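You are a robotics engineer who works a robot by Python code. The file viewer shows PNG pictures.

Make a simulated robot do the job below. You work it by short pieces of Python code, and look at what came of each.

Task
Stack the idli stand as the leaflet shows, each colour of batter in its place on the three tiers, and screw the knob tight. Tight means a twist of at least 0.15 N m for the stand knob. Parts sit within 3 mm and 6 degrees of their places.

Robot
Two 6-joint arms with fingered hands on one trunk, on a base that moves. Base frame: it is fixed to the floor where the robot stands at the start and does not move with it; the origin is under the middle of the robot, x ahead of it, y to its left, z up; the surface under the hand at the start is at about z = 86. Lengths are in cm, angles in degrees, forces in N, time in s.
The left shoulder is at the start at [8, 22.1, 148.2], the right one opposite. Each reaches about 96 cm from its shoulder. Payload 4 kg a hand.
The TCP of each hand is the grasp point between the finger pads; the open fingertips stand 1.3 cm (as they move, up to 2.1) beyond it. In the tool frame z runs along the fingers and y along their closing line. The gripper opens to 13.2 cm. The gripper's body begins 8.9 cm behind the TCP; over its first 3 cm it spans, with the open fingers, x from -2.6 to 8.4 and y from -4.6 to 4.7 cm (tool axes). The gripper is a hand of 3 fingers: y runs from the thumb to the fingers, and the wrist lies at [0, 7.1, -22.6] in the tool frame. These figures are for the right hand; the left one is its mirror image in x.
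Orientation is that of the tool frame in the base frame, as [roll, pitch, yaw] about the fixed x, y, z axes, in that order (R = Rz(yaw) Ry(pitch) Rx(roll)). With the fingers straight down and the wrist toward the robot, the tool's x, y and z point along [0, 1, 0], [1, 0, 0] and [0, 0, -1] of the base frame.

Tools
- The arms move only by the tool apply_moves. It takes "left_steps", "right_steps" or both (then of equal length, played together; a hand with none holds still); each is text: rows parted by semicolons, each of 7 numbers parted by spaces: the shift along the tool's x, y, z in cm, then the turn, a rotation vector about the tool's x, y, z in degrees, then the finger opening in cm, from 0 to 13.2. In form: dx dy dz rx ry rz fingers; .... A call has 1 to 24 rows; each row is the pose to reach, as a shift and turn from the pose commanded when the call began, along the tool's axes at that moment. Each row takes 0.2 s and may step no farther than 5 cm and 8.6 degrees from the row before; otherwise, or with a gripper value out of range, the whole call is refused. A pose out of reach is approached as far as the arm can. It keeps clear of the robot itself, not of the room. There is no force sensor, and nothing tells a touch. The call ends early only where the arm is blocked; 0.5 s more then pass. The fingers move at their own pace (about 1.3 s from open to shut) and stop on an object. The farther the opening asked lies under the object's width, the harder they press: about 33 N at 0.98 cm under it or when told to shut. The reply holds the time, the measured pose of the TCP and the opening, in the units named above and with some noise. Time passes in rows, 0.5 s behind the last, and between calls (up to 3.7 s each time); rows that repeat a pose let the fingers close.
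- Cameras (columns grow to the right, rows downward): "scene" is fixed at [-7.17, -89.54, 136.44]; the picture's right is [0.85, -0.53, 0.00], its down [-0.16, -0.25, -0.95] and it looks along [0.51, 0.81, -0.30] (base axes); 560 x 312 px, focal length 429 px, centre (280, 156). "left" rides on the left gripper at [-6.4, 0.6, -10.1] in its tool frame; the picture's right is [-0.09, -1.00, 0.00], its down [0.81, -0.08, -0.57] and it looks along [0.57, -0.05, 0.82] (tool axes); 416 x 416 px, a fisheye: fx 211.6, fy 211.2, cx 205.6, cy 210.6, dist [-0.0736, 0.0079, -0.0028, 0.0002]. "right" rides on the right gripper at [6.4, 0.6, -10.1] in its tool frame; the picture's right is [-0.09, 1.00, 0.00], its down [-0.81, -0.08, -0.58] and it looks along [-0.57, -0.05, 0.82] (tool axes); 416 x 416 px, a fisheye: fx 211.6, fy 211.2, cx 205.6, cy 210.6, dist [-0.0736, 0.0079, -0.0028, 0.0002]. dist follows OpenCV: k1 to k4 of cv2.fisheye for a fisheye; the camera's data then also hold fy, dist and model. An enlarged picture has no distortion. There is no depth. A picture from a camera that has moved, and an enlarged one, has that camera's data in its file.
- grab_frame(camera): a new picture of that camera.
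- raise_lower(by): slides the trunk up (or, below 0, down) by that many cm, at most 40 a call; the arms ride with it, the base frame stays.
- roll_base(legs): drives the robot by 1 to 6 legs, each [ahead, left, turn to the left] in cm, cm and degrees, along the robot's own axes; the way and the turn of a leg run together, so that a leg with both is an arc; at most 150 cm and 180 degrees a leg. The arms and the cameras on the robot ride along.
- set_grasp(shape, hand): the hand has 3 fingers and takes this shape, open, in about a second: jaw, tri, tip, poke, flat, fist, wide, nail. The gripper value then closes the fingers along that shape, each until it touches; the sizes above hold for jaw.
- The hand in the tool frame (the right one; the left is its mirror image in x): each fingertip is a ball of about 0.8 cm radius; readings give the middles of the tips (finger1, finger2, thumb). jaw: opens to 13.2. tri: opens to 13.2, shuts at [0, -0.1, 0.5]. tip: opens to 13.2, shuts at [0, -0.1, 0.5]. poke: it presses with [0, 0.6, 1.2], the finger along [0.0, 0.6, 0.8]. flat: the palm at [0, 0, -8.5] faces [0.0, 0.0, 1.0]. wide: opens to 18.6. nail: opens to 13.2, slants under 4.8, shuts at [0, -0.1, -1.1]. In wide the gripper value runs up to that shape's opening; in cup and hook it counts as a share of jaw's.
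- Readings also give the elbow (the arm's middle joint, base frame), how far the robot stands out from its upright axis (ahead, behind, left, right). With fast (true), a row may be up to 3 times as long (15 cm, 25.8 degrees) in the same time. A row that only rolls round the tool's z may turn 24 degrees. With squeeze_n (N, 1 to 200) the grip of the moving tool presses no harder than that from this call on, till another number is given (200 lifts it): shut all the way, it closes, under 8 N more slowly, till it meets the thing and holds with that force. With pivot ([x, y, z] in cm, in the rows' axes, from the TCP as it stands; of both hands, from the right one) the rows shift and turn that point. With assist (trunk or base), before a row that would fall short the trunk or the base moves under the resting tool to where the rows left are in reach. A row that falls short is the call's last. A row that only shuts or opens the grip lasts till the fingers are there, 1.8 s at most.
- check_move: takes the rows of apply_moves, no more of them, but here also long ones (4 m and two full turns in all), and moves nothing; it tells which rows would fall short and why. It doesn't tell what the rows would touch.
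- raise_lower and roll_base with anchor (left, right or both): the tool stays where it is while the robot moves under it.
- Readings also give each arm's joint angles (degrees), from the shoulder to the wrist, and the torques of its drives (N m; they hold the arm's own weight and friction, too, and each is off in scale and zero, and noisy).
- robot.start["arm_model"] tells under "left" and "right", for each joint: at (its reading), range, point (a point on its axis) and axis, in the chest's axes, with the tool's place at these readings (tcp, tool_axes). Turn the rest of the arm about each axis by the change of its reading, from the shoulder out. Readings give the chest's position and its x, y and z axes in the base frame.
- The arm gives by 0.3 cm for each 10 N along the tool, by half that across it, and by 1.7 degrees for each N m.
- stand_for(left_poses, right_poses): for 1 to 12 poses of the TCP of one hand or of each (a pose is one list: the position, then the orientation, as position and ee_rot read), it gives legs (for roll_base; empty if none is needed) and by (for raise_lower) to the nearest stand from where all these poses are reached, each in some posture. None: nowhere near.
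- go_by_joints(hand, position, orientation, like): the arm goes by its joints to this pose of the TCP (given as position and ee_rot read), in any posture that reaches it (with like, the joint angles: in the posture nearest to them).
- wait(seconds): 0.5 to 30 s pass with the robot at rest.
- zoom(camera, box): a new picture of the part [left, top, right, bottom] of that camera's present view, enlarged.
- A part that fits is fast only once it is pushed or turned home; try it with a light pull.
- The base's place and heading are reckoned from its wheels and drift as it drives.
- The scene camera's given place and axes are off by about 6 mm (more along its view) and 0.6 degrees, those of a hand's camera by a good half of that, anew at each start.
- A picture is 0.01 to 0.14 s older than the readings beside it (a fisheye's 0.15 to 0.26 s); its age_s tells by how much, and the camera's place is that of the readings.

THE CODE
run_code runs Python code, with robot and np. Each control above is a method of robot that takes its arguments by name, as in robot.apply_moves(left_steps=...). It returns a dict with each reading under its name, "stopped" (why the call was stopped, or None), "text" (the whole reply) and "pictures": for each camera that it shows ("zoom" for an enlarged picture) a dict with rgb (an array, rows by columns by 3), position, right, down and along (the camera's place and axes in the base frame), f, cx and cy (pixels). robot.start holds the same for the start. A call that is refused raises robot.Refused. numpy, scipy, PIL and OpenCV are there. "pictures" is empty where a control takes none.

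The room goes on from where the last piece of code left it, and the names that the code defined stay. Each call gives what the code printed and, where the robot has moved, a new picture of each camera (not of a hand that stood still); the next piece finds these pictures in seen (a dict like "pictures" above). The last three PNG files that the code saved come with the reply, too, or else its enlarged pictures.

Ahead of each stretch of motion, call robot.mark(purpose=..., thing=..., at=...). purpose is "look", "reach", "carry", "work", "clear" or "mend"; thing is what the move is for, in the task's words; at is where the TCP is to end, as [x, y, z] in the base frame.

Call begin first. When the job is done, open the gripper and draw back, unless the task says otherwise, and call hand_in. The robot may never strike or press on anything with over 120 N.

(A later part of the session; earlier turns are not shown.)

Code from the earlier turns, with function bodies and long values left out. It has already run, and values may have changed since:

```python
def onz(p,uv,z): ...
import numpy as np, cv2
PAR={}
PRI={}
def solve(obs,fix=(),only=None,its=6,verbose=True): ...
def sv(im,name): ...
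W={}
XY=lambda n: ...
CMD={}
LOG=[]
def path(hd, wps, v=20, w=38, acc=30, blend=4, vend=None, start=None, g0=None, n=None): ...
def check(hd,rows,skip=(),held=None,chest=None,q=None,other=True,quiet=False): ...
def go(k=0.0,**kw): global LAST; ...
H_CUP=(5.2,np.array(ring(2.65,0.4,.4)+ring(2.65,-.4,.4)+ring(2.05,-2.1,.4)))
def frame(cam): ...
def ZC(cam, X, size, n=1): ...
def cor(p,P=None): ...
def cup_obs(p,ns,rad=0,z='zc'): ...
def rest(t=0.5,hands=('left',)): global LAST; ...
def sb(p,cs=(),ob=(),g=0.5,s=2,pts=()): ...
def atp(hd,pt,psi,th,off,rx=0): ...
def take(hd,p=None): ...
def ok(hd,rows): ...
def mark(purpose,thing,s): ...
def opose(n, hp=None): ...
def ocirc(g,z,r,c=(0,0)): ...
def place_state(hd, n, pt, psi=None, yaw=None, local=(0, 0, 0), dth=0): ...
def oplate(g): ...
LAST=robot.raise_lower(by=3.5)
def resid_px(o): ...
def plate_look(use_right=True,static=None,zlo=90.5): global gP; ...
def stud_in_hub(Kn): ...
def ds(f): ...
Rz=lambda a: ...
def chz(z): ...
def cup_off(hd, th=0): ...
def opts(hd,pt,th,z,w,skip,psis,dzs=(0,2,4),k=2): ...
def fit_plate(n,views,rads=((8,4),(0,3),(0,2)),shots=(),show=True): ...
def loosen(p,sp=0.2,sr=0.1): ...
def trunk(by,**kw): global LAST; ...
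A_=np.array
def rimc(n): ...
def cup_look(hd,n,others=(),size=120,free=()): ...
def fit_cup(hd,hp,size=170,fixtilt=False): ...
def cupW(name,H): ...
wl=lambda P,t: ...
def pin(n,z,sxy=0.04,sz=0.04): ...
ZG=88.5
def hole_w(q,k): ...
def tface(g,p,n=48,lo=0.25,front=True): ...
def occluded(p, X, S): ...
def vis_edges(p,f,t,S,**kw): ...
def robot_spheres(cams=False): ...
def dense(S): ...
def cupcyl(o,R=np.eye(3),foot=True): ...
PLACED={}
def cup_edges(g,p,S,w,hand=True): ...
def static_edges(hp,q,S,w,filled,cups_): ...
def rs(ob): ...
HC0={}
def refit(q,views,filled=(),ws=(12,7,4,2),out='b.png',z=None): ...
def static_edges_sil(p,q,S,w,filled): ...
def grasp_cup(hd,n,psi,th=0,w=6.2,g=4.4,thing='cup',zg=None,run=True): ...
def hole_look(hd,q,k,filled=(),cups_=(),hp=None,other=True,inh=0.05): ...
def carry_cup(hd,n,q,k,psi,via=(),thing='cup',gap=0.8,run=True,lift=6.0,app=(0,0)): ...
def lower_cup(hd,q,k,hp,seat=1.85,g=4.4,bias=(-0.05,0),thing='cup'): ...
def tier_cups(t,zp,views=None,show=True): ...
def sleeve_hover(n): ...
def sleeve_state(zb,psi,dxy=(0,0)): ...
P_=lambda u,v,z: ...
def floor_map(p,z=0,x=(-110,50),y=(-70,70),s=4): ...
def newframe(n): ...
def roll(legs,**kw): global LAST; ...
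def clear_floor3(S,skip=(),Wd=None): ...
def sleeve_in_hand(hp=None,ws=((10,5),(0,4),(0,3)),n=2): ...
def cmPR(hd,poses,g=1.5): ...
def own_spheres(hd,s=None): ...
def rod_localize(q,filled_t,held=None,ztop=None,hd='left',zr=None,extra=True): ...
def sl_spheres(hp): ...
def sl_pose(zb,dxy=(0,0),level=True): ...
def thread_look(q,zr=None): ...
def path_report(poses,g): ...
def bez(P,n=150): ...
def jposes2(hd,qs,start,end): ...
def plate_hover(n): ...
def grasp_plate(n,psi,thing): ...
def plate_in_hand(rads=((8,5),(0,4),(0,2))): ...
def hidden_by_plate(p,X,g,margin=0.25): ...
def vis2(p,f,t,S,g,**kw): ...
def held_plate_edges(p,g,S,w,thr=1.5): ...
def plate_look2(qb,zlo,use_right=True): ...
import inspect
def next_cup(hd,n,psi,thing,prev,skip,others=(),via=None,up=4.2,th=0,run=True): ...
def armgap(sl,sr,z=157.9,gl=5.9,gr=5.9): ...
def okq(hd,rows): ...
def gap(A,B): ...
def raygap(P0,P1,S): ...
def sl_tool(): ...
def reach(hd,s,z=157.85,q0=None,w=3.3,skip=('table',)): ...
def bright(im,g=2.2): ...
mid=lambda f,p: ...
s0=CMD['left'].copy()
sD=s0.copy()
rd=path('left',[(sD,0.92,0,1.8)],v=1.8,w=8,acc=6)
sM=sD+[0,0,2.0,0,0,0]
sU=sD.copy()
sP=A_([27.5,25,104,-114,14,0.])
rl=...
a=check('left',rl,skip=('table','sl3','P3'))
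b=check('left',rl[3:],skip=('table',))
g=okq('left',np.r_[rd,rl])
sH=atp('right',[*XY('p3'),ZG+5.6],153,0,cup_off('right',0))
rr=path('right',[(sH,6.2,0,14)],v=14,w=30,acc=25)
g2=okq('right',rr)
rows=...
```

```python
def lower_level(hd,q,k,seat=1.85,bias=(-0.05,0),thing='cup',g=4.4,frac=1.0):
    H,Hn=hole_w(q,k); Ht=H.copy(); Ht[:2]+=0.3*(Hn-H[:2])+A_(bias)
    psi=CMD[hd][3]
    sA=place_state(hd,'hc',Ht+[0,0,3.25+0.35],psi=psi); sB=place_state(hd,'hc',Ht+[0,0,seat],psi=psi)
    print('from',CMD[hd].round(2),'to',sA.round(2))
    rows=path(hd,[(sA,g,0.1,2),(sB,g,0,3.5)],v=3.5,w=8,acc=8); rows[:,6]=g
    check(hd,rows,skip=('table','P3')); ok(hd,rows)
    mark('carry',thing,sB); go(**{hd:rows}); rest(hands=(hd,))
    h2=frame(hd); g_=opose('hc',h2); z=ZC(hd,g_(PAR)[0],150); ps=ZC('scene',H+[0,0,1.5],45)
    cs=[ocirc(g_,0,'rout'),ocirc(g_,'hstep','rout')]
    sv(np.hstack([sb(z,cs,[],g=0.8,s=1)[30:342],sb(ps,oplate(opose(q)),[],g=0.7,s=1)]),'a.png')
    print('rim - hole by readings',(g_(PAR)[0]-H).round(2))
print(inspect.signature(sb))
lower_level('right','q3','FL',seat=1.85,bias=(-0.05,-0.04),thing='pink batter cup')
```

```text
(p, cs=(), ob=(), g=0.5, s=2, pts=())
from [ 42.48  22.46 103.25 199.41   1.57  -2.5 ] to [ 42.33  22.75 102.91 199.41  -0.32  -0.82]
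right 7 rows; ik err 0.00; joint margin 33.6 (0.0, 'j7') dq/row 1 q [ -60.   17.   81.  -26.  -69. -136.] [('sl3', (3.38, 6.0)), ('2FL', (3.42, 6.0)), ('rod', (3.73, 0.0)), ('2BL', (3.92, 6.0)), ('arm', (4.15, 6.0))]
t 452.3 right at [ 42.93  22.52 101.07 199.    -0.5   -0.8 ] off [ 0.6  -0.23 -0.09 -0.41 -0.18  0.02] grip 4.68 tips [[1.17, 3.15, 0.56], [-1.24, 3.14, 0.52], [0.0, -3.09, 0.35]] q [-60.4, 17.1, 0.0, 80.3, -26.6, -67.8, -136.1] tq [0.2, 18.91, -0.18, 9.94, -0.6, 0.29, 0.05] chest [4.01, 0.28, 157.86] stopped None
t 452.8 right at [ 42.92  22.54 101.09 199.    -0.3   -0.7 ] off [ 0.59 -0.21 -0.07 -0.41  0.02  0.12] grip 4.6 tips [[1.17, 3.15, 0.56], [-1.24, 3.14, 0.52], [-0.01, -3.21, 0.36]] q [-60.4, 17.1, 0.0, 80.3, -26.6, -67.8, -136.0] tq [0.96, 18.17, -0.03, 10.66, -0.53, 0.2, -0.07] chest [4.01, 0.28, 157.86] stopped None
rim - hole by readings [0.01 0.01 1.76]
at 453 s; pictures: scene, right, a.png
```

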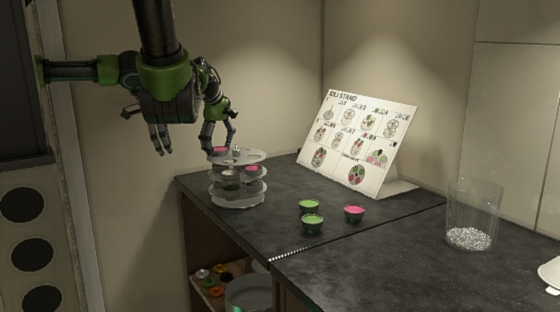

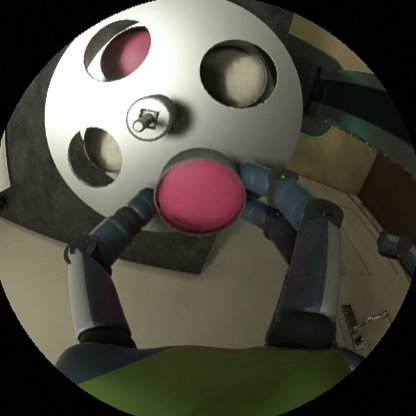

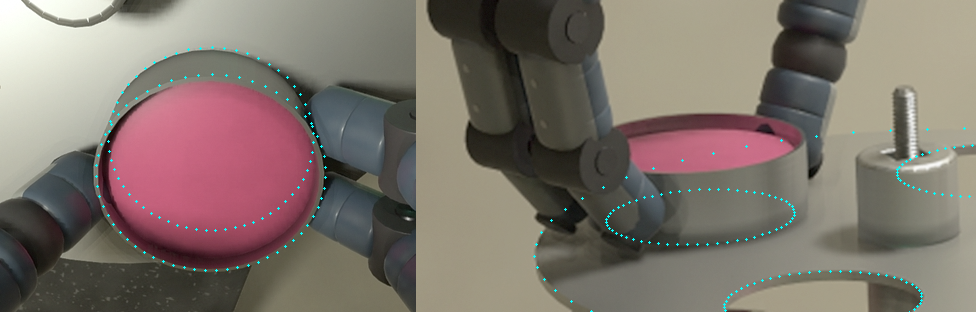

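```python
H,Hn=hole_w('q3','FL'); PLACED['3FL']=np.r_[H[:2],99.54+1.8]; cupW('3FL',np.r_[H[:2],99.54])
hp=next_cup('right','g2',163,'green batter cup','pink batter cup',('3FL','P3'),others=('g3','p4'),via=[(0.55,[53.5,9.0,107.0])],up=6.2)
if isinstance(hp,dict):
    ps=ZC('scene',np.r_[XY('R'),99.0],75); pl=ZC('left',np.r_[XY('R'),99.5],170)
    refit('q3',[pl,ps],filled=('FL',),ws=(8,4,2))
```

```text
right 14 rows; ik err 0.01; joint margin 31.7 (3.0, 'j7') dq/row 5 q [ -30.   11.   78.  -31.  -63. -125.] [('rod', (3.67, 5.0)), ('sl3', (3.8, 0.0)), ('g2', (4.02, 13.0)), ('2FL', (4.15, 0.0)), ('arm', (4.23, 0.0))]
right 11 rows; ik err 0.01; joint margin 31.7 (0.0, 'j7') dq/row 5 q [ -30.   11.   78.  -31.  -63. -125.] [('rod', (3.67, 2.0)), ('P3', (3.98, 5.0)), ('g2', (4.02, 10.0)), ('3FL', (4.62, 0.5)), ('arm', (6.28, 0.0))]
None
t 453.9 right at [ 42.92  22.53 101.11 199.    -0.3   -0.7 ] off [ 0.59 -0.22 -0.05 -0.41  0.02  0.12] grip 5.81 tips [[1.2, 3.8, 0.46], [-1.15, 3.77, 0.49], [-0.07, -3.81, 0.41]] q [-60.4, 17.1, 0.0, 80.3, -26.6, -67.8, -136.1] tq [1.05, 17.8, -0.36, 9.61, -0.41, 0.22, -0.09] chest [4.01, 0.28, 157.86] stopped None
t 457.2 right at [ 58.07  -2.35  94.7  162.8   -0.     0.3 ] off [ 0.65 -0.52  0.11 -0.2  -0.    0.3 ] grip 6.12 tips [[1.28, 3.9, 0.48], [-1.18, 3.9, 0.45], [0.01, -4.01, 0.39]] q [-29.8, 11.5, 0.0, 77.0, -31.8, -62.1, -125.4] tq [1.27, 15.23, 0.36, 9.3, -0.58, 0.27, -0.02] chest [4.06, 0.37, 157.83] stopped None
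t 457.7 right at [ 57.95  -2.26  94.6  162.8   -0.     0.3 ] off [ 0.53 -0.43  0.01 -0.2  -0.    0.3 ] grip 6.12 tips [[1.28, 3.9, 0.48], [-1.18, 3.9, 0.45], [0.01, -4.01, 0.39]] q [-29.9, 11.4, 0.0, 76.9, -31.9, -62.1, -125.3] tq [-0.03, 15.06, -0.07, 9.78, -0.63, 0.19, -0.07] chest [4.07, 0.37, 157.83] stopped None
g2 px 0.31 n 48 others [(0.4, 48), (0.2, 48)] shot [ 0.15  0.16 -0.03  0.07  0.01  0.24]
right true [ 57.69  -1.51  94.64 163.21  -0.15   0.25] true-cmd [ 0.27  0.32  0.05  0.21 -0.15  0.25]
q3 [(0.06, 50), (0.15, 14), (0.04, 32), (0.19, 20), (0.12, 28), (0.07, 14), (0.1, 28), (0.11, 31)] pos [45.95 18.62 99.58] tilt [-1.56  2.55] yaw 41.96
at 458 s; pictures: scene, right, a.png, b.png
```

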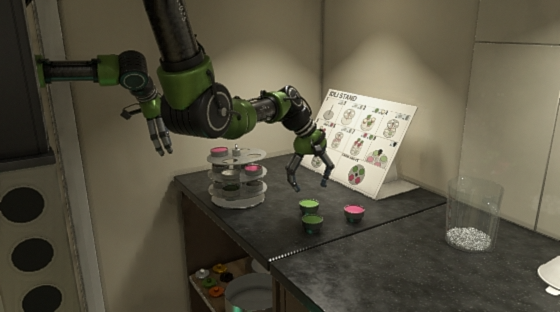

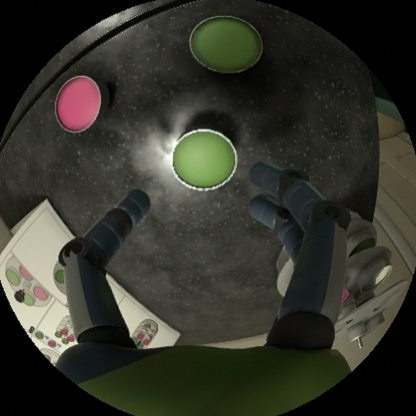

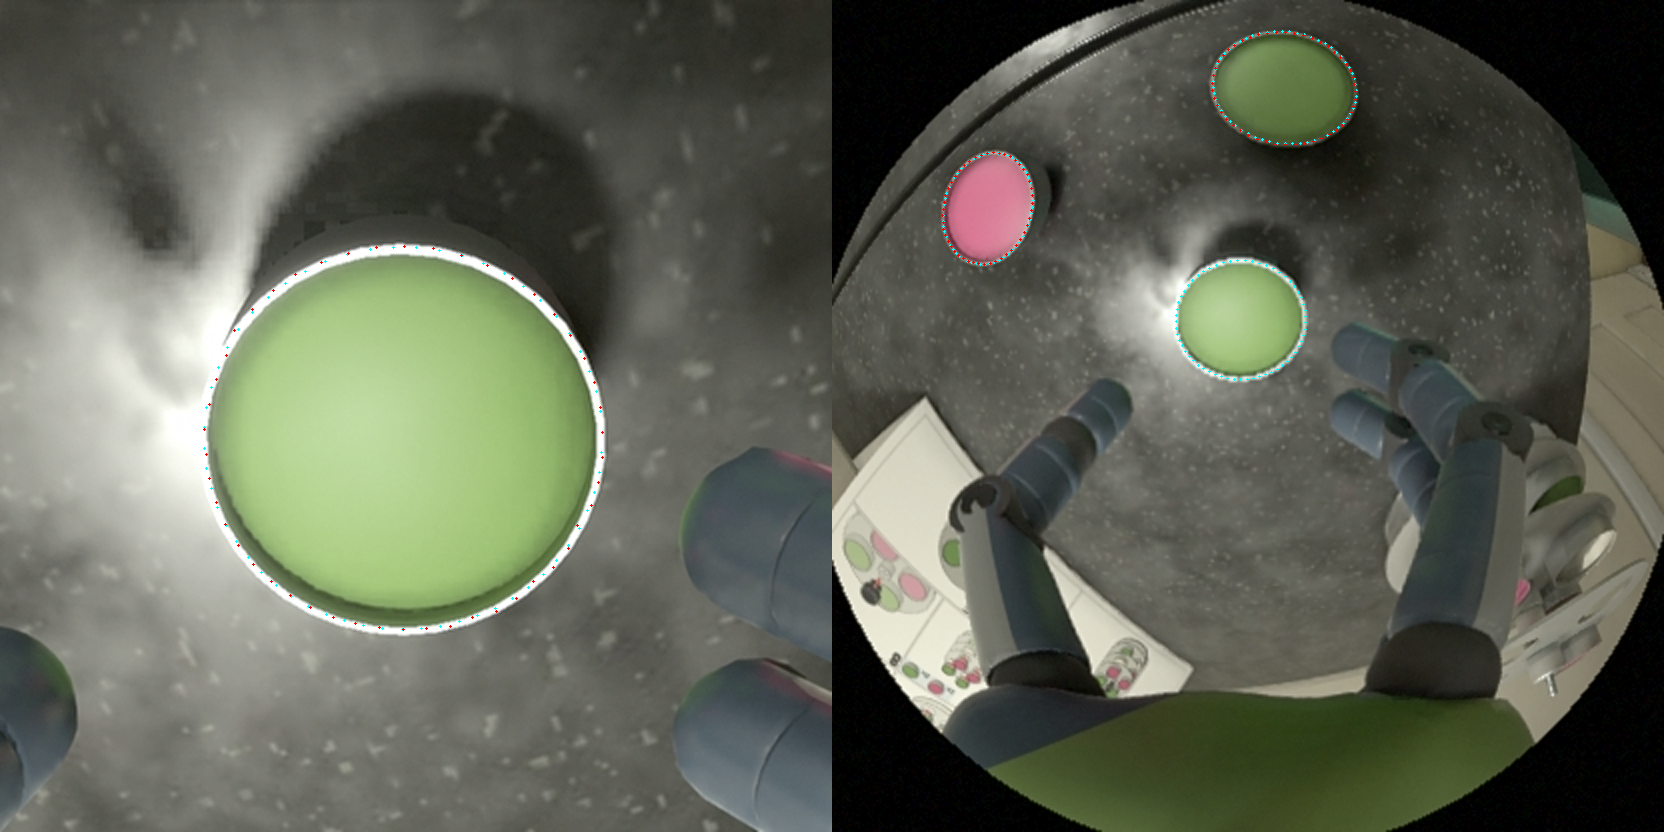

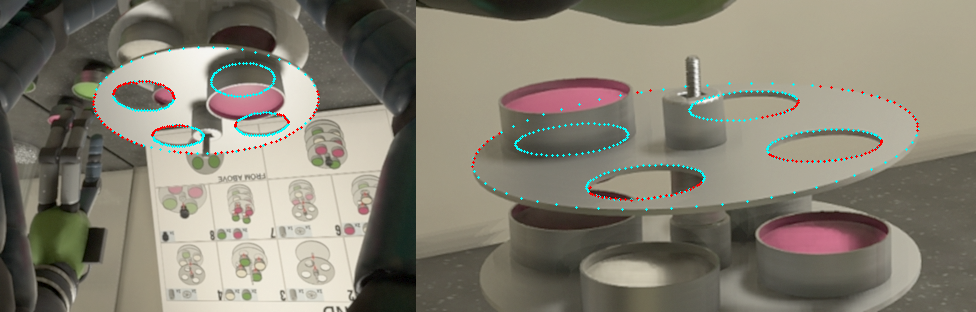

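```python
hp=grasp_cup('right','g2',163,0,thing='green batter cup')
if abs(HC0['v'][3])>1.2 or abs(HC0['v'][4])>1.2:
    v=list(HC0['v']); v[3]*=0.3; v[4]*=0.3; HC0['v']=tuple(v); PAR['hcu'],PAR['hcv']=v[3],v[4]
W['P3']=[(45.93,18.62,8.72,98.9,100.0),(45.93,18.62,1.2,99.3,101.5)]
rows=carry_cup('right','g2','q3','BR',195,via=[(0.5,[55.0,4.5,104.5])],app=(0.5,-1.0),thing='green batter cup',run=False,lift=5.0)
print(np.round(rows[:,:4],1))
```

```text
right 6 rows; ik err 0.01; joint margin 47.1 (0.0, 'j7') dq/row 3 q [ -30.   12.   66.  -35.  -54. -119.] [('g2', (0.51, 3.5)), ('g3', (5.08, 3.5)), ('p4', (5.54, 5.0)), ('P3', (8.82, 0.0)), ('P2', (9.0, 3.5))]
t 460.5 right at [ 57.78  -2.52  89.11 162.9    0.3   -0.2 ] off [ 0.36 -0.69  0.12 -0.1   0.3  -0.2 ] grip 4.57 tips [[1.25, 3.04, 0.53], [-1.25, 3.11, 0.49], [-0.02, -3.14, 0.45]] q [-29.4, 13.0, 0.0, 65.4, -34.4, -53.4, -119.5] tq [1.0, 16.13, -0.5, 8.99, -0.57, 0.27, -0.01] chest [4.07, 0.37, 157.83] stopped None
t 461.0 right at [ 57.8   -2.51  89.11 162.9    0.3   -0.2 ] off [ 0.38 -0.68  0.12 -0.1   0.3  -0.2 ] grip 4.65 tips [[1.25, 3.04, 0.53], [-1.25, 3.11, 0.49], [-0.02, -3.14, 0.45]] q [-29.4, 13.0, 0.0, 65.4, -34.4, -53.4, -119.4] tq [0.93, 15.72, -0.53, 9.78, -0.49, 0.22, -0.03] chest [4.08, 0.37, 157.83] stopped None
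right true [ 57.4   -1.84  89.07 163.52   0.42  -0.18] true-cmd [-0.02 -0.01  0.08  0.52  0.42 -0.18]
in hand: ridge [ 0.    0.09 -0.26] edges [ 0.04  0.06 -0.28  0.52 -0.68] [(0.31, 25), (0.29, 18), (0.3, 13)]
right 13 rows; ik err 0.01; joint margin 24.8 (9.0, 'j7') dq/row 5 q [ -48.   14.   89.  -22.  -70. -146.] [('held-P3', (0.42, 12.0)), ('P3', (2.09, 12.0)), ('held-rod', (2.39, 12.0)), ('rod', (2.49, 12.0)), ('held-sl3', (2.57, 12.0))]
[[ 57.4  -1.8  89.5 163.5]
 [ 57.4  -1.8  90.8 163.5]
 [ 57.4  -1.8  92.5 163.6]
 [ 57.2  -1.3  94.7 164.8]
 [ 56.6   0.2  97.4 168.5]
 [ 56.    2.  100.3 172.9]
 [ 55.    4.2 102.8 177.8]
 [ 53.7   6.9 104.5 183.1]
 [ 52.2   9.8 105.3 188.2]
 [ 50.9  12.2 105.5 192.2]
 [ 50.   13.8 104.9 194.5]
 [ 49.6  14.5 104.  195. ]
 [ 49.5  14.7 103.6 195. ]]
at 461 s; pictures: scene, right, a.png
```

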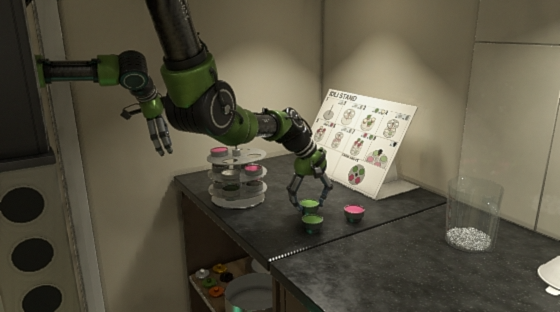

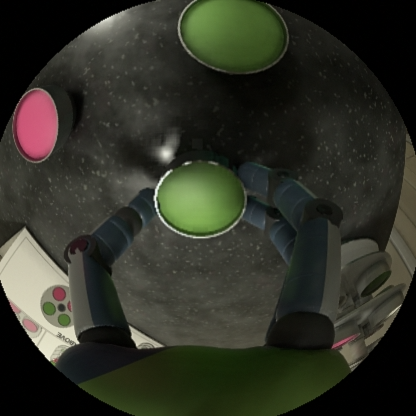

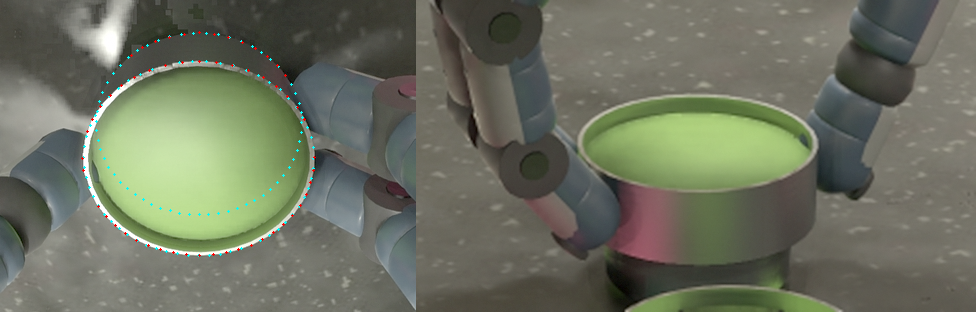

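```python
rows=carry_cup('right','g2','q3','BR',195,via=[(0.5,[55.0,4.0,105.3])],app=(0.5,-1.0),thing='green batter cup',run=True,lift=5.0)
hp=hole_look('right','q3','BR',filled=('FL',),cups_=(),other=True)
```

```text
right 13 rows; ik err 0.01; joint margin 24.6 (9.0, 'j7') dq/row 5 q [ -48.   14.   89.  -22.  -70. -146.] [('held-P3', (0.42, 12.0)), ('P3', (2.09, 12.0)), ('held-rod', (2.39, 12.0)), ('rod', (2.49, 12.0)), ('held-sl3', (2.57, 12.0))]
t 464.1 right at [ 50.08  14.35 103.35 193.9   -0.5   -0.9 ] off [ 0.54 -0.38 -0.27 -1.1  -0.24 -0.22] grip 4.27 tips [[1.2, 2.89, 0.44], [-1.22, 2.94, 0.46], [0.03, -3.14, 0.54]] q [-48.4, 14.5, 0.0, 87.9, -22.1, -69.8, -145.1] tq [0.92, 17.45, 0.59, 9.65, -0.27, 0.43, -0.14] chest [4.04, 0.42, 157.83] stopped None
t 464.6 right at [ 50.09  14.35 103.33 193.9   -0.5   -0.9 ] off [ 0.55 -0.38 -0.29 -1.1  -0.24 -0.22] grip 4.27 tips [[1.2, 2.89, 0.44], [-1.22, 2.94, 0.46], [0.03, -3.14, 0.54]] q [-48.4, 14.5, 0.0, 87.8, -22.1, -69.8, -145.1] tq [0.68, 16.38, -0.51, 10.25, -0.21, 0.28, 0.04] chest [3.95, 0.26, 157.85] stopped None
cup [(1.69, 3), (1.58, 7), (1.95, 4)] scene [(1.41, 6), (2.09, 12), (4.55, 5)] static [(0.23, 60), (0.62, 40), (0.63, 8), (0.42, 12)] [(0.64, 42), (0.66, 30), (0.63, 12)] other [(2.62, 4), (0.75, 6), (1.43, 3), (0.86, 6), (2.31, 7)] [(0.55, 32), (0.83, 8), (0.42, 28), (0.44, 16)]
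in hand [ 0.2  -0.03 -0.26 -5.2   1.23] was [ 0.04  0.06 -0.28  0.52 -0.68] shot [-0.17  0.21  0.03  0.19  0.99  0.14]
right true [ 49.67  14.88 103.54 194.99  -0.56  -1.74] true-cmd [ 0.13  0.14 -0.08 -0.01 -0.3  -1.06]
foot - hole [ 0.29 -0.35  0.73] rim above plate 3.95 tilt [-0.4  6.4] nominal - hole [-0.03 -0.01]
at 465 s; pictures: scene, right, a.png, b.png
```

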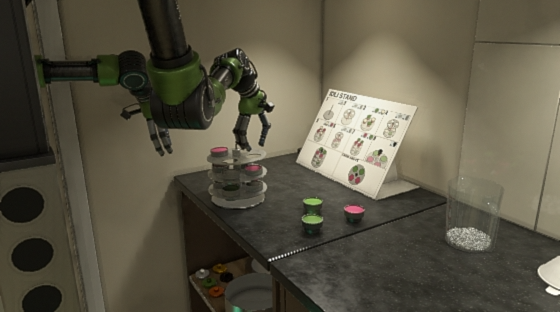

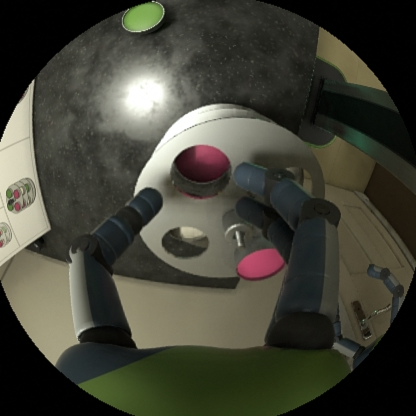

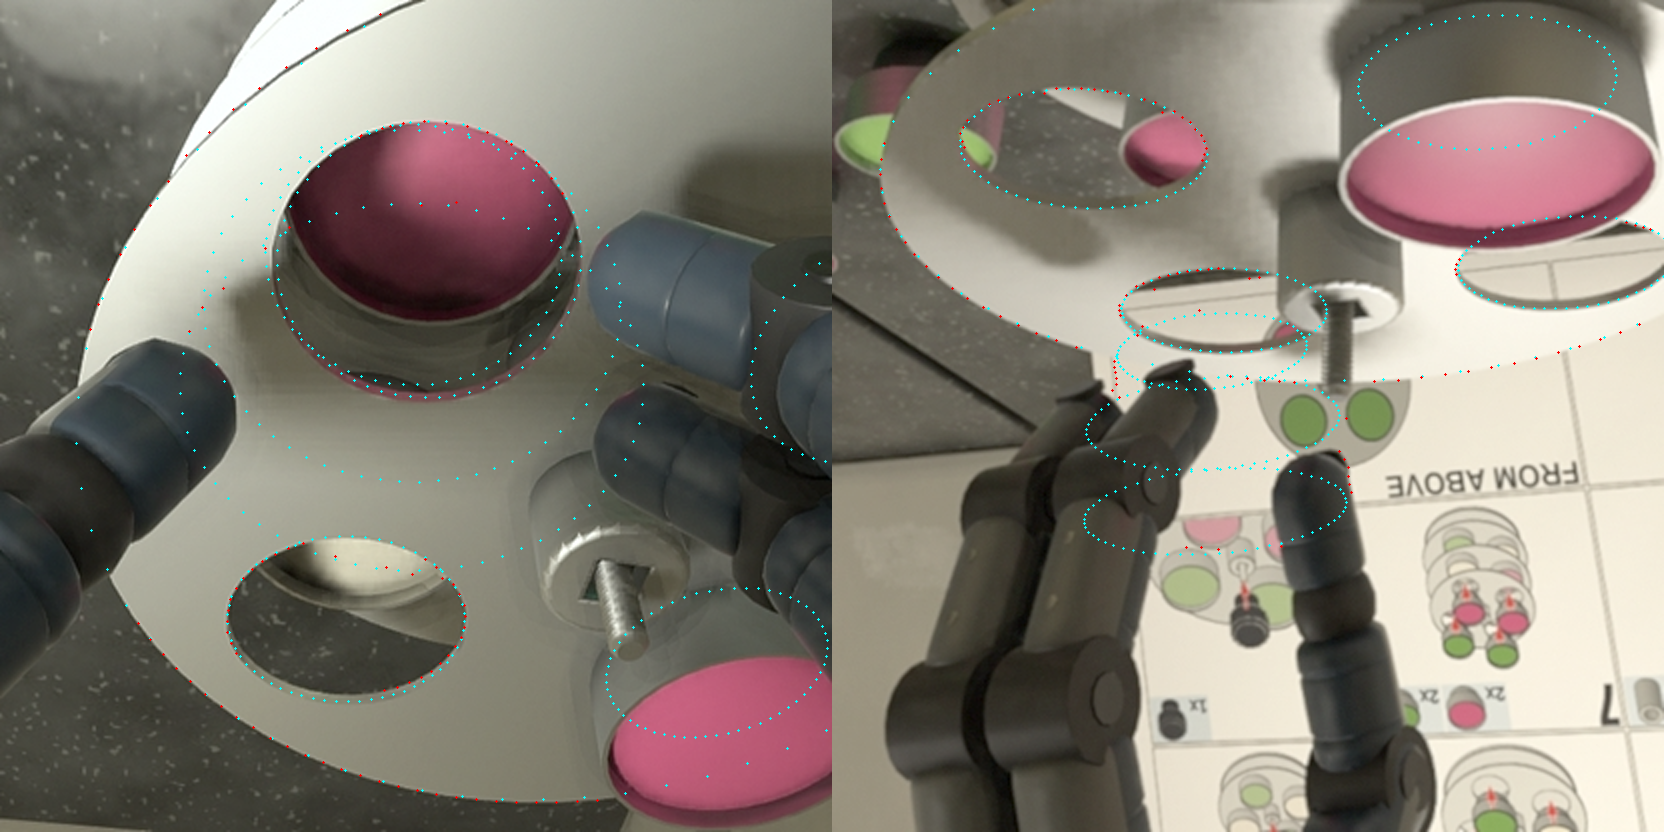

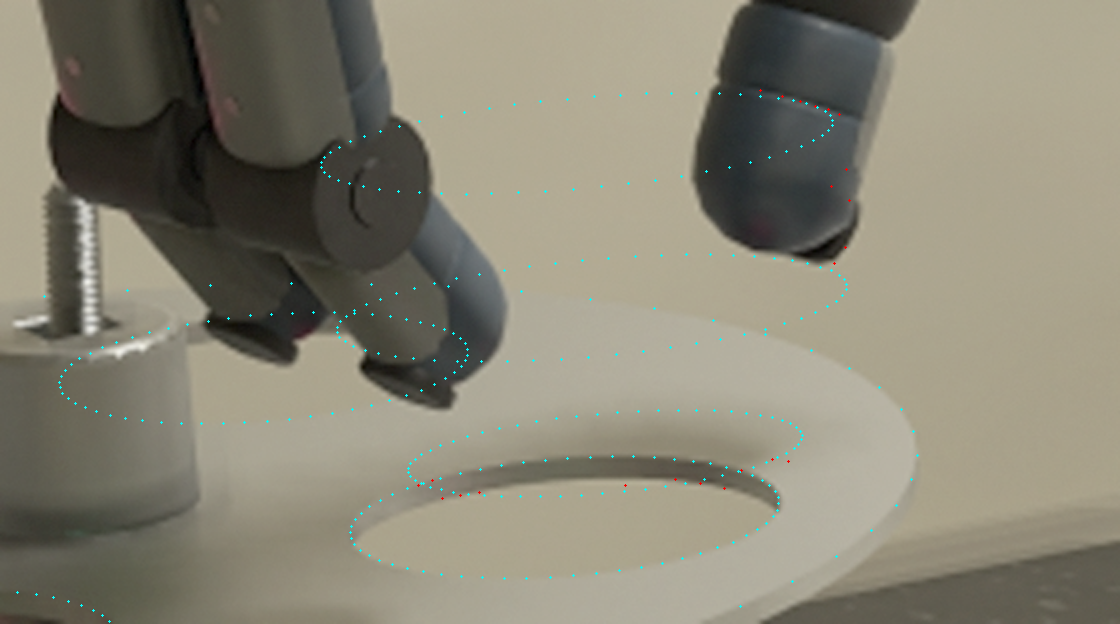

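```python
ps=ZC('scene',A_([58,-3.5,87.5]),70,2); pr=ZC('right',A_([58,-1.5,88]),90,2)
sv(np.hstack([sb(ps,[rimc('g2'),rimc('g3'),rimc('p4')],[],g=0.7,s=2),sb(pr,[rimc('g2')],[],g=0.7,s=2)[104:728]]),'a.png')
for r in LOG[-4:]: print(r['t'],r['right_position'],r['right_grip_width'],r['right_fingertips'])
```

```text
453.9 [42.92, 22.53, 101.11] 5.81 [[1.2, 3.8, 0.46], [-1.15, 3.77, 0.49], [-0.07, -3.81, 0.41]]
457.2 [58.07, -2.35, 94.7] 6.12 [[1.28, 3.9, 0.48], [-1.18, 3.9, 0.45], [0.01, -4.01, 0.39]]
460.5 [57.78, -2.52, 89.11] 4.57 [[1.25, 3.04, 0.53], [-1.25, 3.11, 0.49], [-0.02, -3.14, 0.45]]
464.1 [50.08, 14.35, 103.35] 4.27 [[1.2, 2.89, 0.44], [-1.22, 2.94, 0.46], [0.03, -3.14, 0.54]]
at 465 s; pictures: a.png
```

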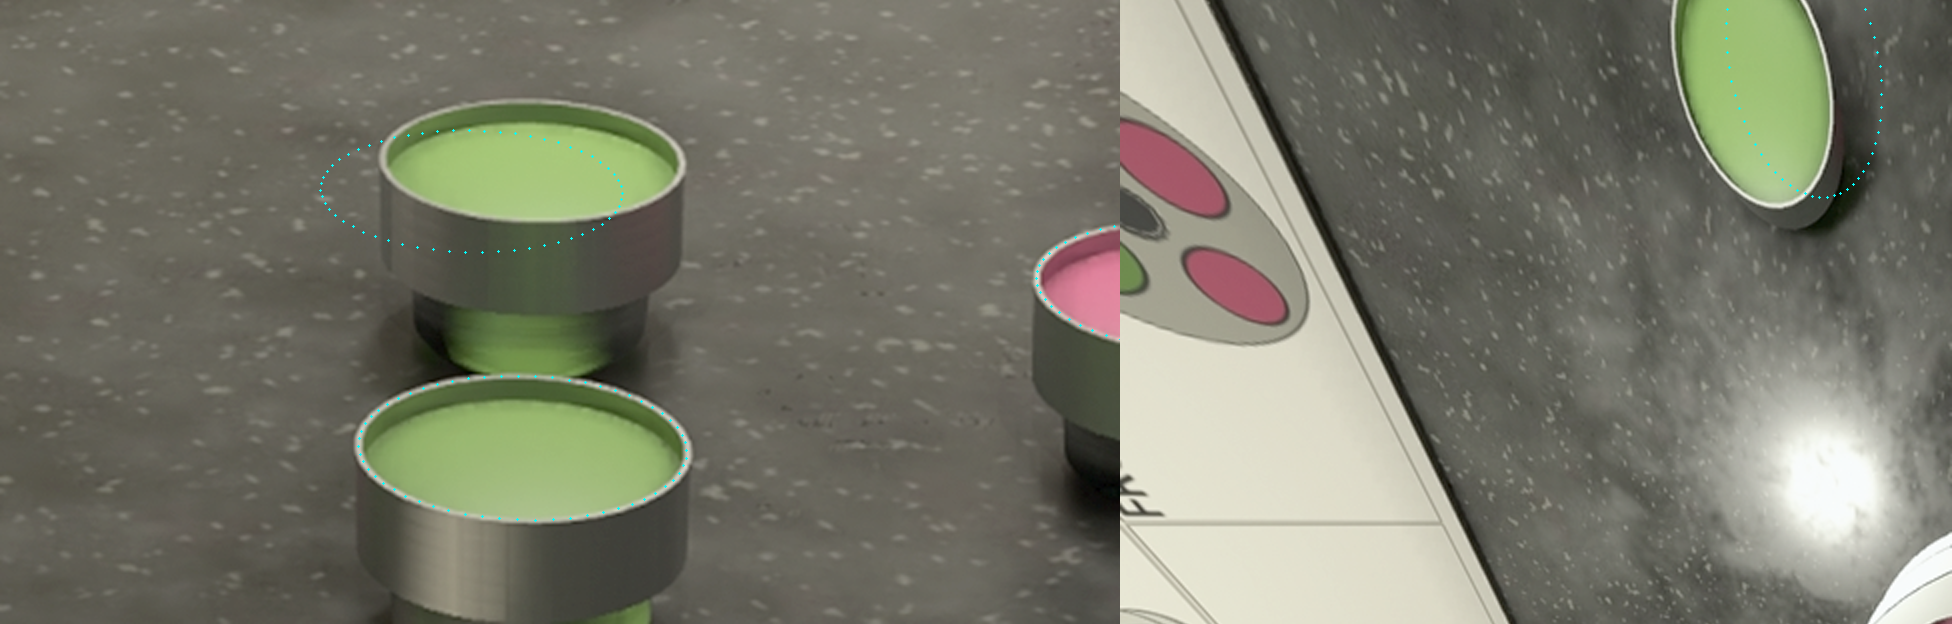

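```python
X=onz(ps,A_([[533/2,160/2]]),89.33) if False else None
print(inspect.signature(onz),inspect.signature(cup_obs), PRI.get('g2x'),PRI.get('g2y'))
X=onz(ps,533/2,160/2,89.33) if len(inspect.signature(onz).parameters)==4 else onz(ps,(533/2,160/2),89.33)
print(X)
```

```text
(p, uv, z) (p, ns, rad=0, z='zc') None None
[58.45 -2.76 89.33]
at 465 s; pictures: none, as the robot has not moved
```

```python
X=onz(cor(ps),(533/2,160/2),89.33); print(X)
PAR['g2x'],PAR['g2y']=X[0],X[1]
for it in range(2):
    o=[x for x in cup_obs(ps,['g2'],3 if it==0 else 0) if x]
    solve(o,only=('g2x','g2y'),verbose=False)
print(XY('g2'),rs(o))
W['g2']=[(PAR['g2x'],PAR['g2y'],2.65,86.06,89.41)]
take('right',hp) if False else None
print(CMD['right'])
sv(sb(ps,[rimc('g2')],o,g=0.7,s=1),'a.png')
```

```text
[58.95 -1.4  89.33]
[np.float64(58.95312205266993), np.float64(-1.344945428146897)] [(0.11, 48)]
[ 49.67  14.88 103.54 194.99  -0.56  -1.74]
at 465 s; pictures: a.png
```

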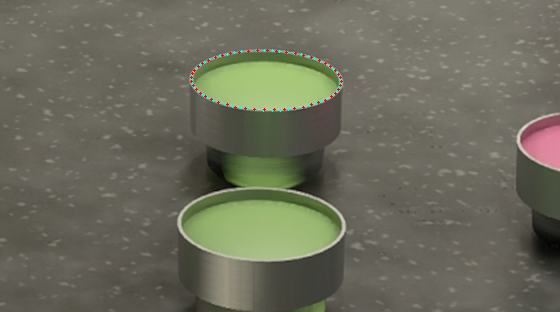

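```python
CMD['right']=rows[-1][:6].copy(); s0=CMD['right'].copy()
sH=atp('right',[*XY('g2'),ZG+5.6],163,0,cup_off('right',0))
rr=path('right',[(np.r_[54.5,6.5,105.0,182,0,0],6.2,6,20),(sH,6.2,0,20)],v=20,w=40,acc=25)
a=check('right',rr,skip=('table',)); print(okq('right',rr))
if min(v[0] for v in a[3].values())>1:
    mark('mend','green batter cup',sH)
    go(right=rr); rest(hands=('right',))
    hp=cup_look('right','g2',others=('g3','p4'),free=('g2x','g2y')); print(XY('g2'))
```

```text
Traceback (most recent call last):
  File "code263", line 1, in <module>
    CMD['right']=rows[-1][:6].copy(); s0=CMD['right'].copy()
                 ~~~~^^^^
TypeError: 'NoneType' object is not subscriptable
at 465 s; pictures: none, as the robot has not moved
```

```python
CMD['right']=A_([49.5,14.8,103.4,194.7,-0.45,-0.85]); s0=CMD['right'].copy()
sH=atp('right',[*XY('g2'),ZG+5.6],163,0,cup_off('right',0))
rr=path('right',[(np.r_[54.5,6.5,105.0,182,0,0],6.2,6,20),(sH,6.2,0,20)],v=20,w=40,acc=25)
a=check('right',rr,skip=('table',)); print(okq('right',rr))
if min(v[0] for v in a[3].values())>1:
    mark('mend','green batter cup',sH)
    go(right=rr); rest(hands=('right',))
    hp=cup_look('right','g2',others=('g3','p4'),free=('g2x','g2y')); print(XY('g2'))
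```

```text
right 10 rows; ik err 0.01; joint margin 27.0 (0.0, 'j7') dq/row 5 q [ -29.   13.   74.  -32.  -62. -125.] [('P3', (2.07, 0.0)), ('rod', (2.78, 0.0)), ('sl3', (3.8, 0.0)), ('g2', (4.02, 9.0)), ('3FL', (5.55, 0.0))]
True
t 467.1 right at [ 59.74  -2.05  94.62 162.2    0.1    0.2 ] off [ 0.68 -0.69  0.03 -0.8   0.1   0.2 ] grip 6.12 tips [[1.2, 3.87, 0.5], [-1.2, 3.87, 0.51], [0.0, -4.01, 0.46]] q [-29.2, 14.0, 0.0, 73.7, -32.0, -61.3, -125.0] tq [1.18, 16.52, 0.07, 10.18, -0.5, 0.33, -0.14] chest [3.98, 0.21, 157.85] stopped None
t 467.6 right at [ 59.73  -2.05  94.61 162.2    0.1    0.3 ] off [ 0.67 -0.69  0.02 -0.8   0.1   0.3 ] grip 6.12 tips [[1.2, 3.87, 0.5], [-1.2, 3.87, 0.51], [0.0, -4.01, 0.46]] q [-29.2, 13.9, 0.0, 73.7, -32.1, -61.2, -124.9] tq [0.91, 16.35, 0.13, 11.05, -0.51, 0.3, -0.12] chest [3.98, 0.36, 157.85] stopped None
g2 px 0.33 n 44 others [(0.08, 48), (0.09, 48)] shot [ 0.28  0.1   0.06  0.07  0.03 -0.02]
right true [ 59.16  -1.29  94.68 162.94   0.05   0.28] true-cmd [ 0.1   0.07  0.09 -0.06  0.05  0.28]
[np.float64(58.892622129982776), np.float64(-1.2868375983333662)]
at 468 s; pictures: scene, right, a.png
```

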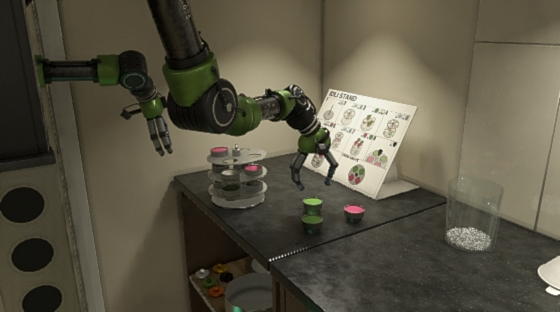

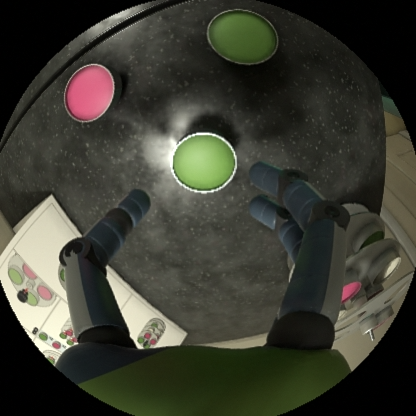

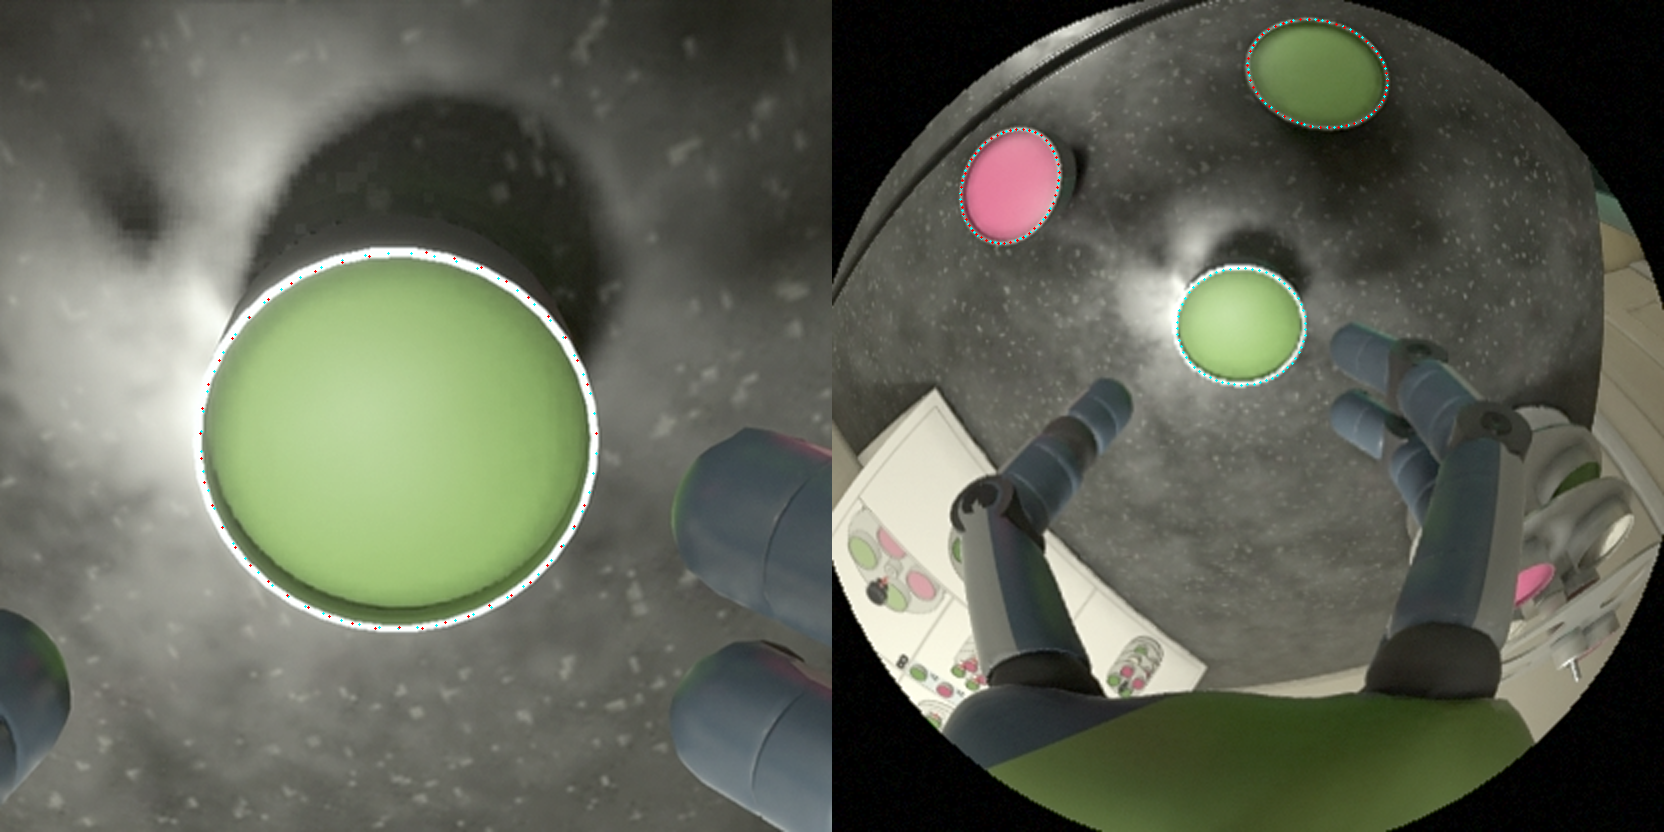

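```python
_mark=mark
def mark(purpose,thing,s): _mark('mend',thing,s)
try: hp=grasp_cup('right','g2',163,0,g=3.8,thing='green batter cup',zg=88.43)
finally: mark=_mark
s0=CMD['right'].copy()
rows=path('right',[(s0+[0,0,1.0,0,0,0],3.8,0,4)],v=4,acc=10); rows[:,6]=3.8
go(right=rows,squeeze_n=12); rest(hands=('right',))
ps=ZC('scene',np.r_[XY('g2'),89.5],45); z=ZC('right',np.r_[XY('g2'),90.3],150)
sv(np.hstack([z['rgb'][52:364],ps['rgb']]),'b.png')
```

```text
right 6 rows; ik err 0.01; joint margin 47.2 (0.0, 'j7') dq/row 3 q [ -29.   16.   62.  -35.  -53. -118.] [('g2', (0.53, 5.0)), ('p4', (5.61, 5.0)), ('g3', (5.91, 5.0)), ('P3', (8.72, 5.0)), ('P2', (9.12, 3.5))]
t 470.1 right at [ 59.27  -2.06  88.85 162.2    0.1   -0.2 ] off [ 0.27 -0.76 -0.07 -0.8   0.1  -0.2 ] grip 4.62 tips [[1.21, 3.07, 0.49], [-1.19, 3.2, 0.48], [-0.04, -3.13, 0.43]] q [-29.1, 16.2, 0.0, 60.8, -35.3, -52.5, -118.2] tq [0.13, 17.67, -0.24, 9.77, -0.31, 0.01, -0.07] chest [4.0, 0.36, 157.85] stopped None
t 470.6 right at [ 59.27  -2.06  88.86 162.2    0.1   -0.2 ] off [ 0.27 -0.76 -0.06 -0.8   0.1  -0.2 ] grip 4.61 tips [[1.21, 3.07, 0.49], [-1.19, 3.2, 0.48], [-0.04, -3.13, 0.43]] q [-29.1, 16.2, 0.0, 60.8, -35.3, -52.5, -118.2] tq [1.39, 18.38, -0.28, 9.91, -0.46, 0.34, -0.12] chest [3.99, 0.37, 157.85] stopped None
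right true [ 58.95  -1.41  88.96 162.94   0.18  -0.05] true-cmd [-0.05 -0.11  0.04 -0.06  0.18 -0.05]
in hand: ridge [-0.1   0.09 -0.37] edges [-0.08  0.12 -0.44 -1.88 -1.93] [(0.35, 25), (1.11, 16), (0.29, 14)]
t 472.2 right at [ 59.4   -2.1   89.85 162.3    0.1   -0.2 ] off [ 0.45 -0.69 -0.11 -0.64 -0.08 -0.15] grip 4.62 tips [[1.21, 3.07, 0.49], [-1.14, 3.14, 0.51], [-0.04, -3.13, 0.43]] q [-29.2, 15.7, 0.0, 63.2, -34.6, -54.1, -119.5] tq [0.38, 18.85, 0.42, 10.07, -0.53, 0.07, -0.03] chest [3.99, 0.36, 157.85] stopped None
t 472.7 right at [ 59.41  -2.07  89.86 162.3    0.1   -0.2 ] off [ 0.46 -0.66 -0.1  -0.64 -0.08 -0.15] grip 4.62 tips [[1.21, 3.07, 0.49], [-1.14, 3.14, 0.51], [-0.04, -3.13, 0.43]] q [-29.3, 15.7, 0.0, 63.1, -34.6, -54.1, -119.4] tq [1.17, 17.26, -0.3, 9.96, -0.5, 0.19, -0.19] chest [4.0, 0.36, 157.85] stopped None
at 473 s; pictures: scene, right, a.png, b.png
```

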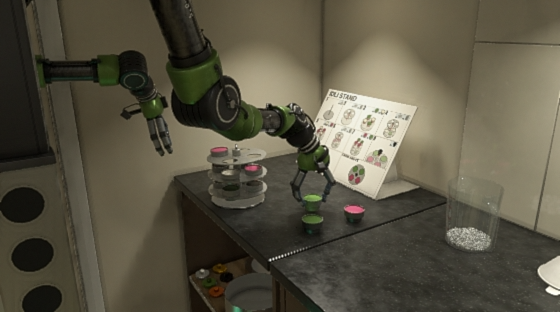

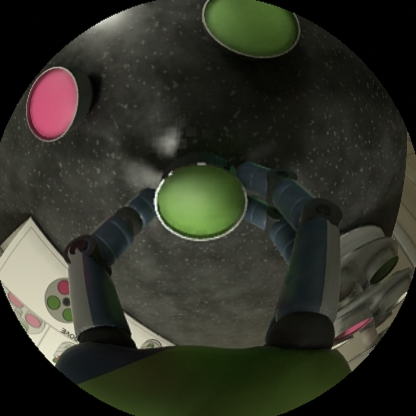

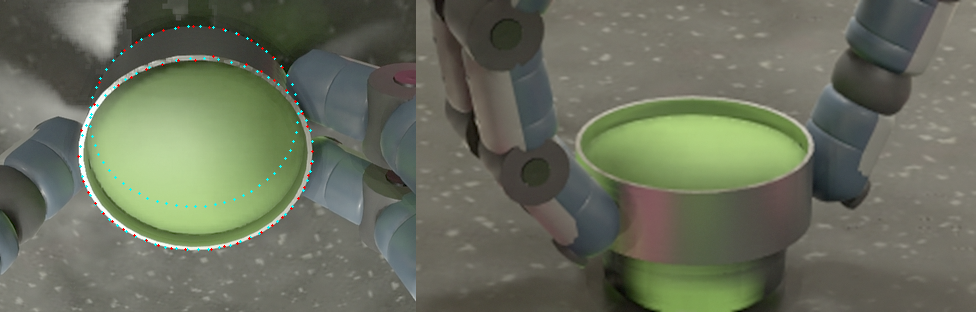

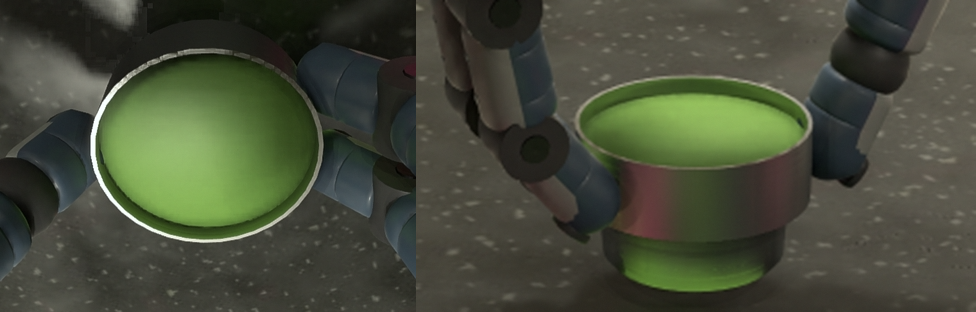

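```python
def carry2(hd,n,q,k,psi,via,app,thing,lift,g=3.8,gap_=0.8,run=True,v=15):
    H,Hn=hole_w(q,k); s0=CMD[hd].copy()
    sT=place_state(hd,'hc',H+[0,0,3.25+gap_],psi=psi)
    wps=[(s0+[0,0,lift,0,0,0],g,2.0,8)]
    for f,p in via: wps.append((np.r_[p,s0[3:]+(sT[3:]-s0[3:])*f],g,8,v))
    wps+=[(sT+np.r_[app,2.2,0,0,0],g,3,v),(sT,g,0,7)]
    rows=path(hd,wps,v=v,acc=14); rows[:,6]=g
    q_,we,wm,wc=check(hd,rows,skip=(n,'table'),held=H_CUP); ok(hd,rows)
    if run:
        assert min(v[0] for v in wc.values())>0.3 and wm>2
        mark('carry',thing,sT-[0,0,2.3,0,0,0]); go(**{hd:rows},squeeze_n=12); rest(hands=(hd,)); W.pop(n,None)
    return rows
def settle_hc(f=0.3):
    v=list(HC0['v']); v[3]*=f; v[4]*=f; HC0['v']=tuple(v)
    for a,x in zip('xyzuv',v): PAR['hc'+a]=x
settle_hc()
rows=carry2('right','g2','q3','BR',195,[(0.5,[55.5,4.0,105.3])],(0.5,-1.0),'green batter cup',4.0)
print(LAST['right_grip_width'])
if LAST['right_grip_width']>4.3: hp=hole_look('right','q3','BR',filled=('FL',),cups_=(),other=True)
```

```text
right 15 rows; ik err 0.01; joint margin 24.5 (11.0, 'j7') dq/row 5 q [ -48.   13.   89.  -21.  -70. -146.] [('held-P3', (0.26, 14.0)), ('P3', (2.04, 14.0)), ('held-rod', (2.5, 14.0)), ('rod', (2.58, 14.0)), ('held-sl3', (2.59, 14.0))]
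Traceback (most recent call last):
  File "code266", line 17, in <module>
    rows=carry2('right','g2','q3','BR',195,[(0.5,[55.5,4.0,105.3])],(0.5,-1.0),'green batter cup',4.0)
  File "code266", line 10, in carry2
    assert min(v[0] for v in wc.values())>0.3 and wm>2
           ^^^^^^^^^^^^^^^^^^^^^^^^^^^^^^^^^^^^^^^^^^^
AssertionError
at 473 s; pictures: scene
```

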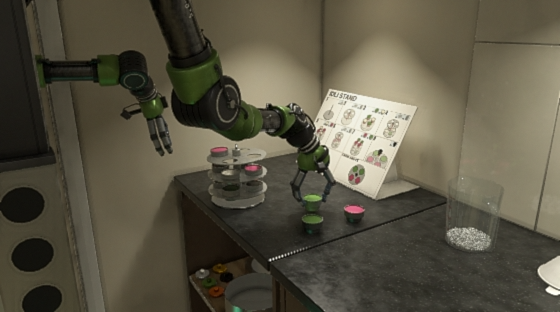

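```python
rows=carry2('right','g2','q3','BR',195,[(0.5,[55.5,4.0,105.3])],(0.5,-1.0),'green batter cup',4.0,gap_=1.0)
print(LAST['right_grip_width'])
if LAST['right_grip_width']>4.3: hp=hole_look('right','q3','BR',filled=('FL',),cups_=(),other=True)
```

```text
right 15 rows; ik err 0.01; joint margin 24.3 (11.0, 'j7') dq/row 5 q [ -48.   14.   90.  -21.  -70. -146.] [('held-P3', (0.46, 14.0)), ('P3', (2.2, 14.0)), ('held-rod', (2.5, 14.0)), ('rod', (2.59, 14.0)), ('held-sl3', (2.69, 14.0))]
t 476.7 right at [ 50.22  14.21 103.43 194.4    0.4   -0.7 ] off [ 0.6  -0.43 -0.23 -0.6  -0.15  0.07] grip 4.56 tips [[1.21, 3.07, 0.49], [-1.14, 3.14, 0.51], [-0.04, -3.13, 0.43]] q [-47.9, 14.1, 0.0, 88.5, -21.1, -69.3, -145.6] tq [1.36, 16.92, -0.86, 11.11, -0.33, 0.25, -0.21] chest [3.96, 0.41, 157.85] stopped None
t 477.2 right at [ 50.19  14.16 103.44 194.4    0.4   -0.7 ] off [ 0.57 -0.48 -0.22 -0.6  -0.15  0.07] grip 4.56 tips [[1.21, 3.07, 0.49], [-1.14, 3.14, 0.51], [-0.04, -3.13, 0.43]] q [-47.8, 14.0, 0.0, 88.7, -21.1, -69.3, -145.7] tq [0.56, 17.82, -0.12, 11.09, -0.35, 0.4, -0.12] chest [3.96, 0.41, 157.85] stopped None
4.56
cup [(1.43, 22), (0.41, 18), (0.68, 14)] scene [(0.98, 16), (0.63, 11), (1.3, 5), (1.38, 16), (0.45, 10), (0.61, 6), (0.26, 5)] static [(0.23, 68), (0.96, 34), (0.61, 7), (0.33, 17)] [(0.88, 41), (1.06, 26), (0.18, 17)] other [(0.22, 14), (0.7, 11), (0.81, 10), (0.74, 10), (0.24, 5), (0.17, 6)] [(0.14, 34), (0.24, 7), (0.36, 31), (0.38, 14)]
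in hand [-0.06  0.07 -0.38 -0.21 -0.72] was [-0.08  0.12 -0.44 -0.56 -0.58] shot [ 0.02  0.04  0.09 -0.22  0.4  -0.15]
right true [ 49.7   14.75 103.59 195.21   0.74  -0.91] true-cmd [ 0.09  0.11 -0.07  0.21  0.19 -0.14]
foot - hole [0.12 0.13 0.87] rim above plate 4.12 tilt [ 0.3 -0.5] nominal - hole [-0.03 -0.01]
at 477 s; pictures: scene, right, a.png, b.png
```

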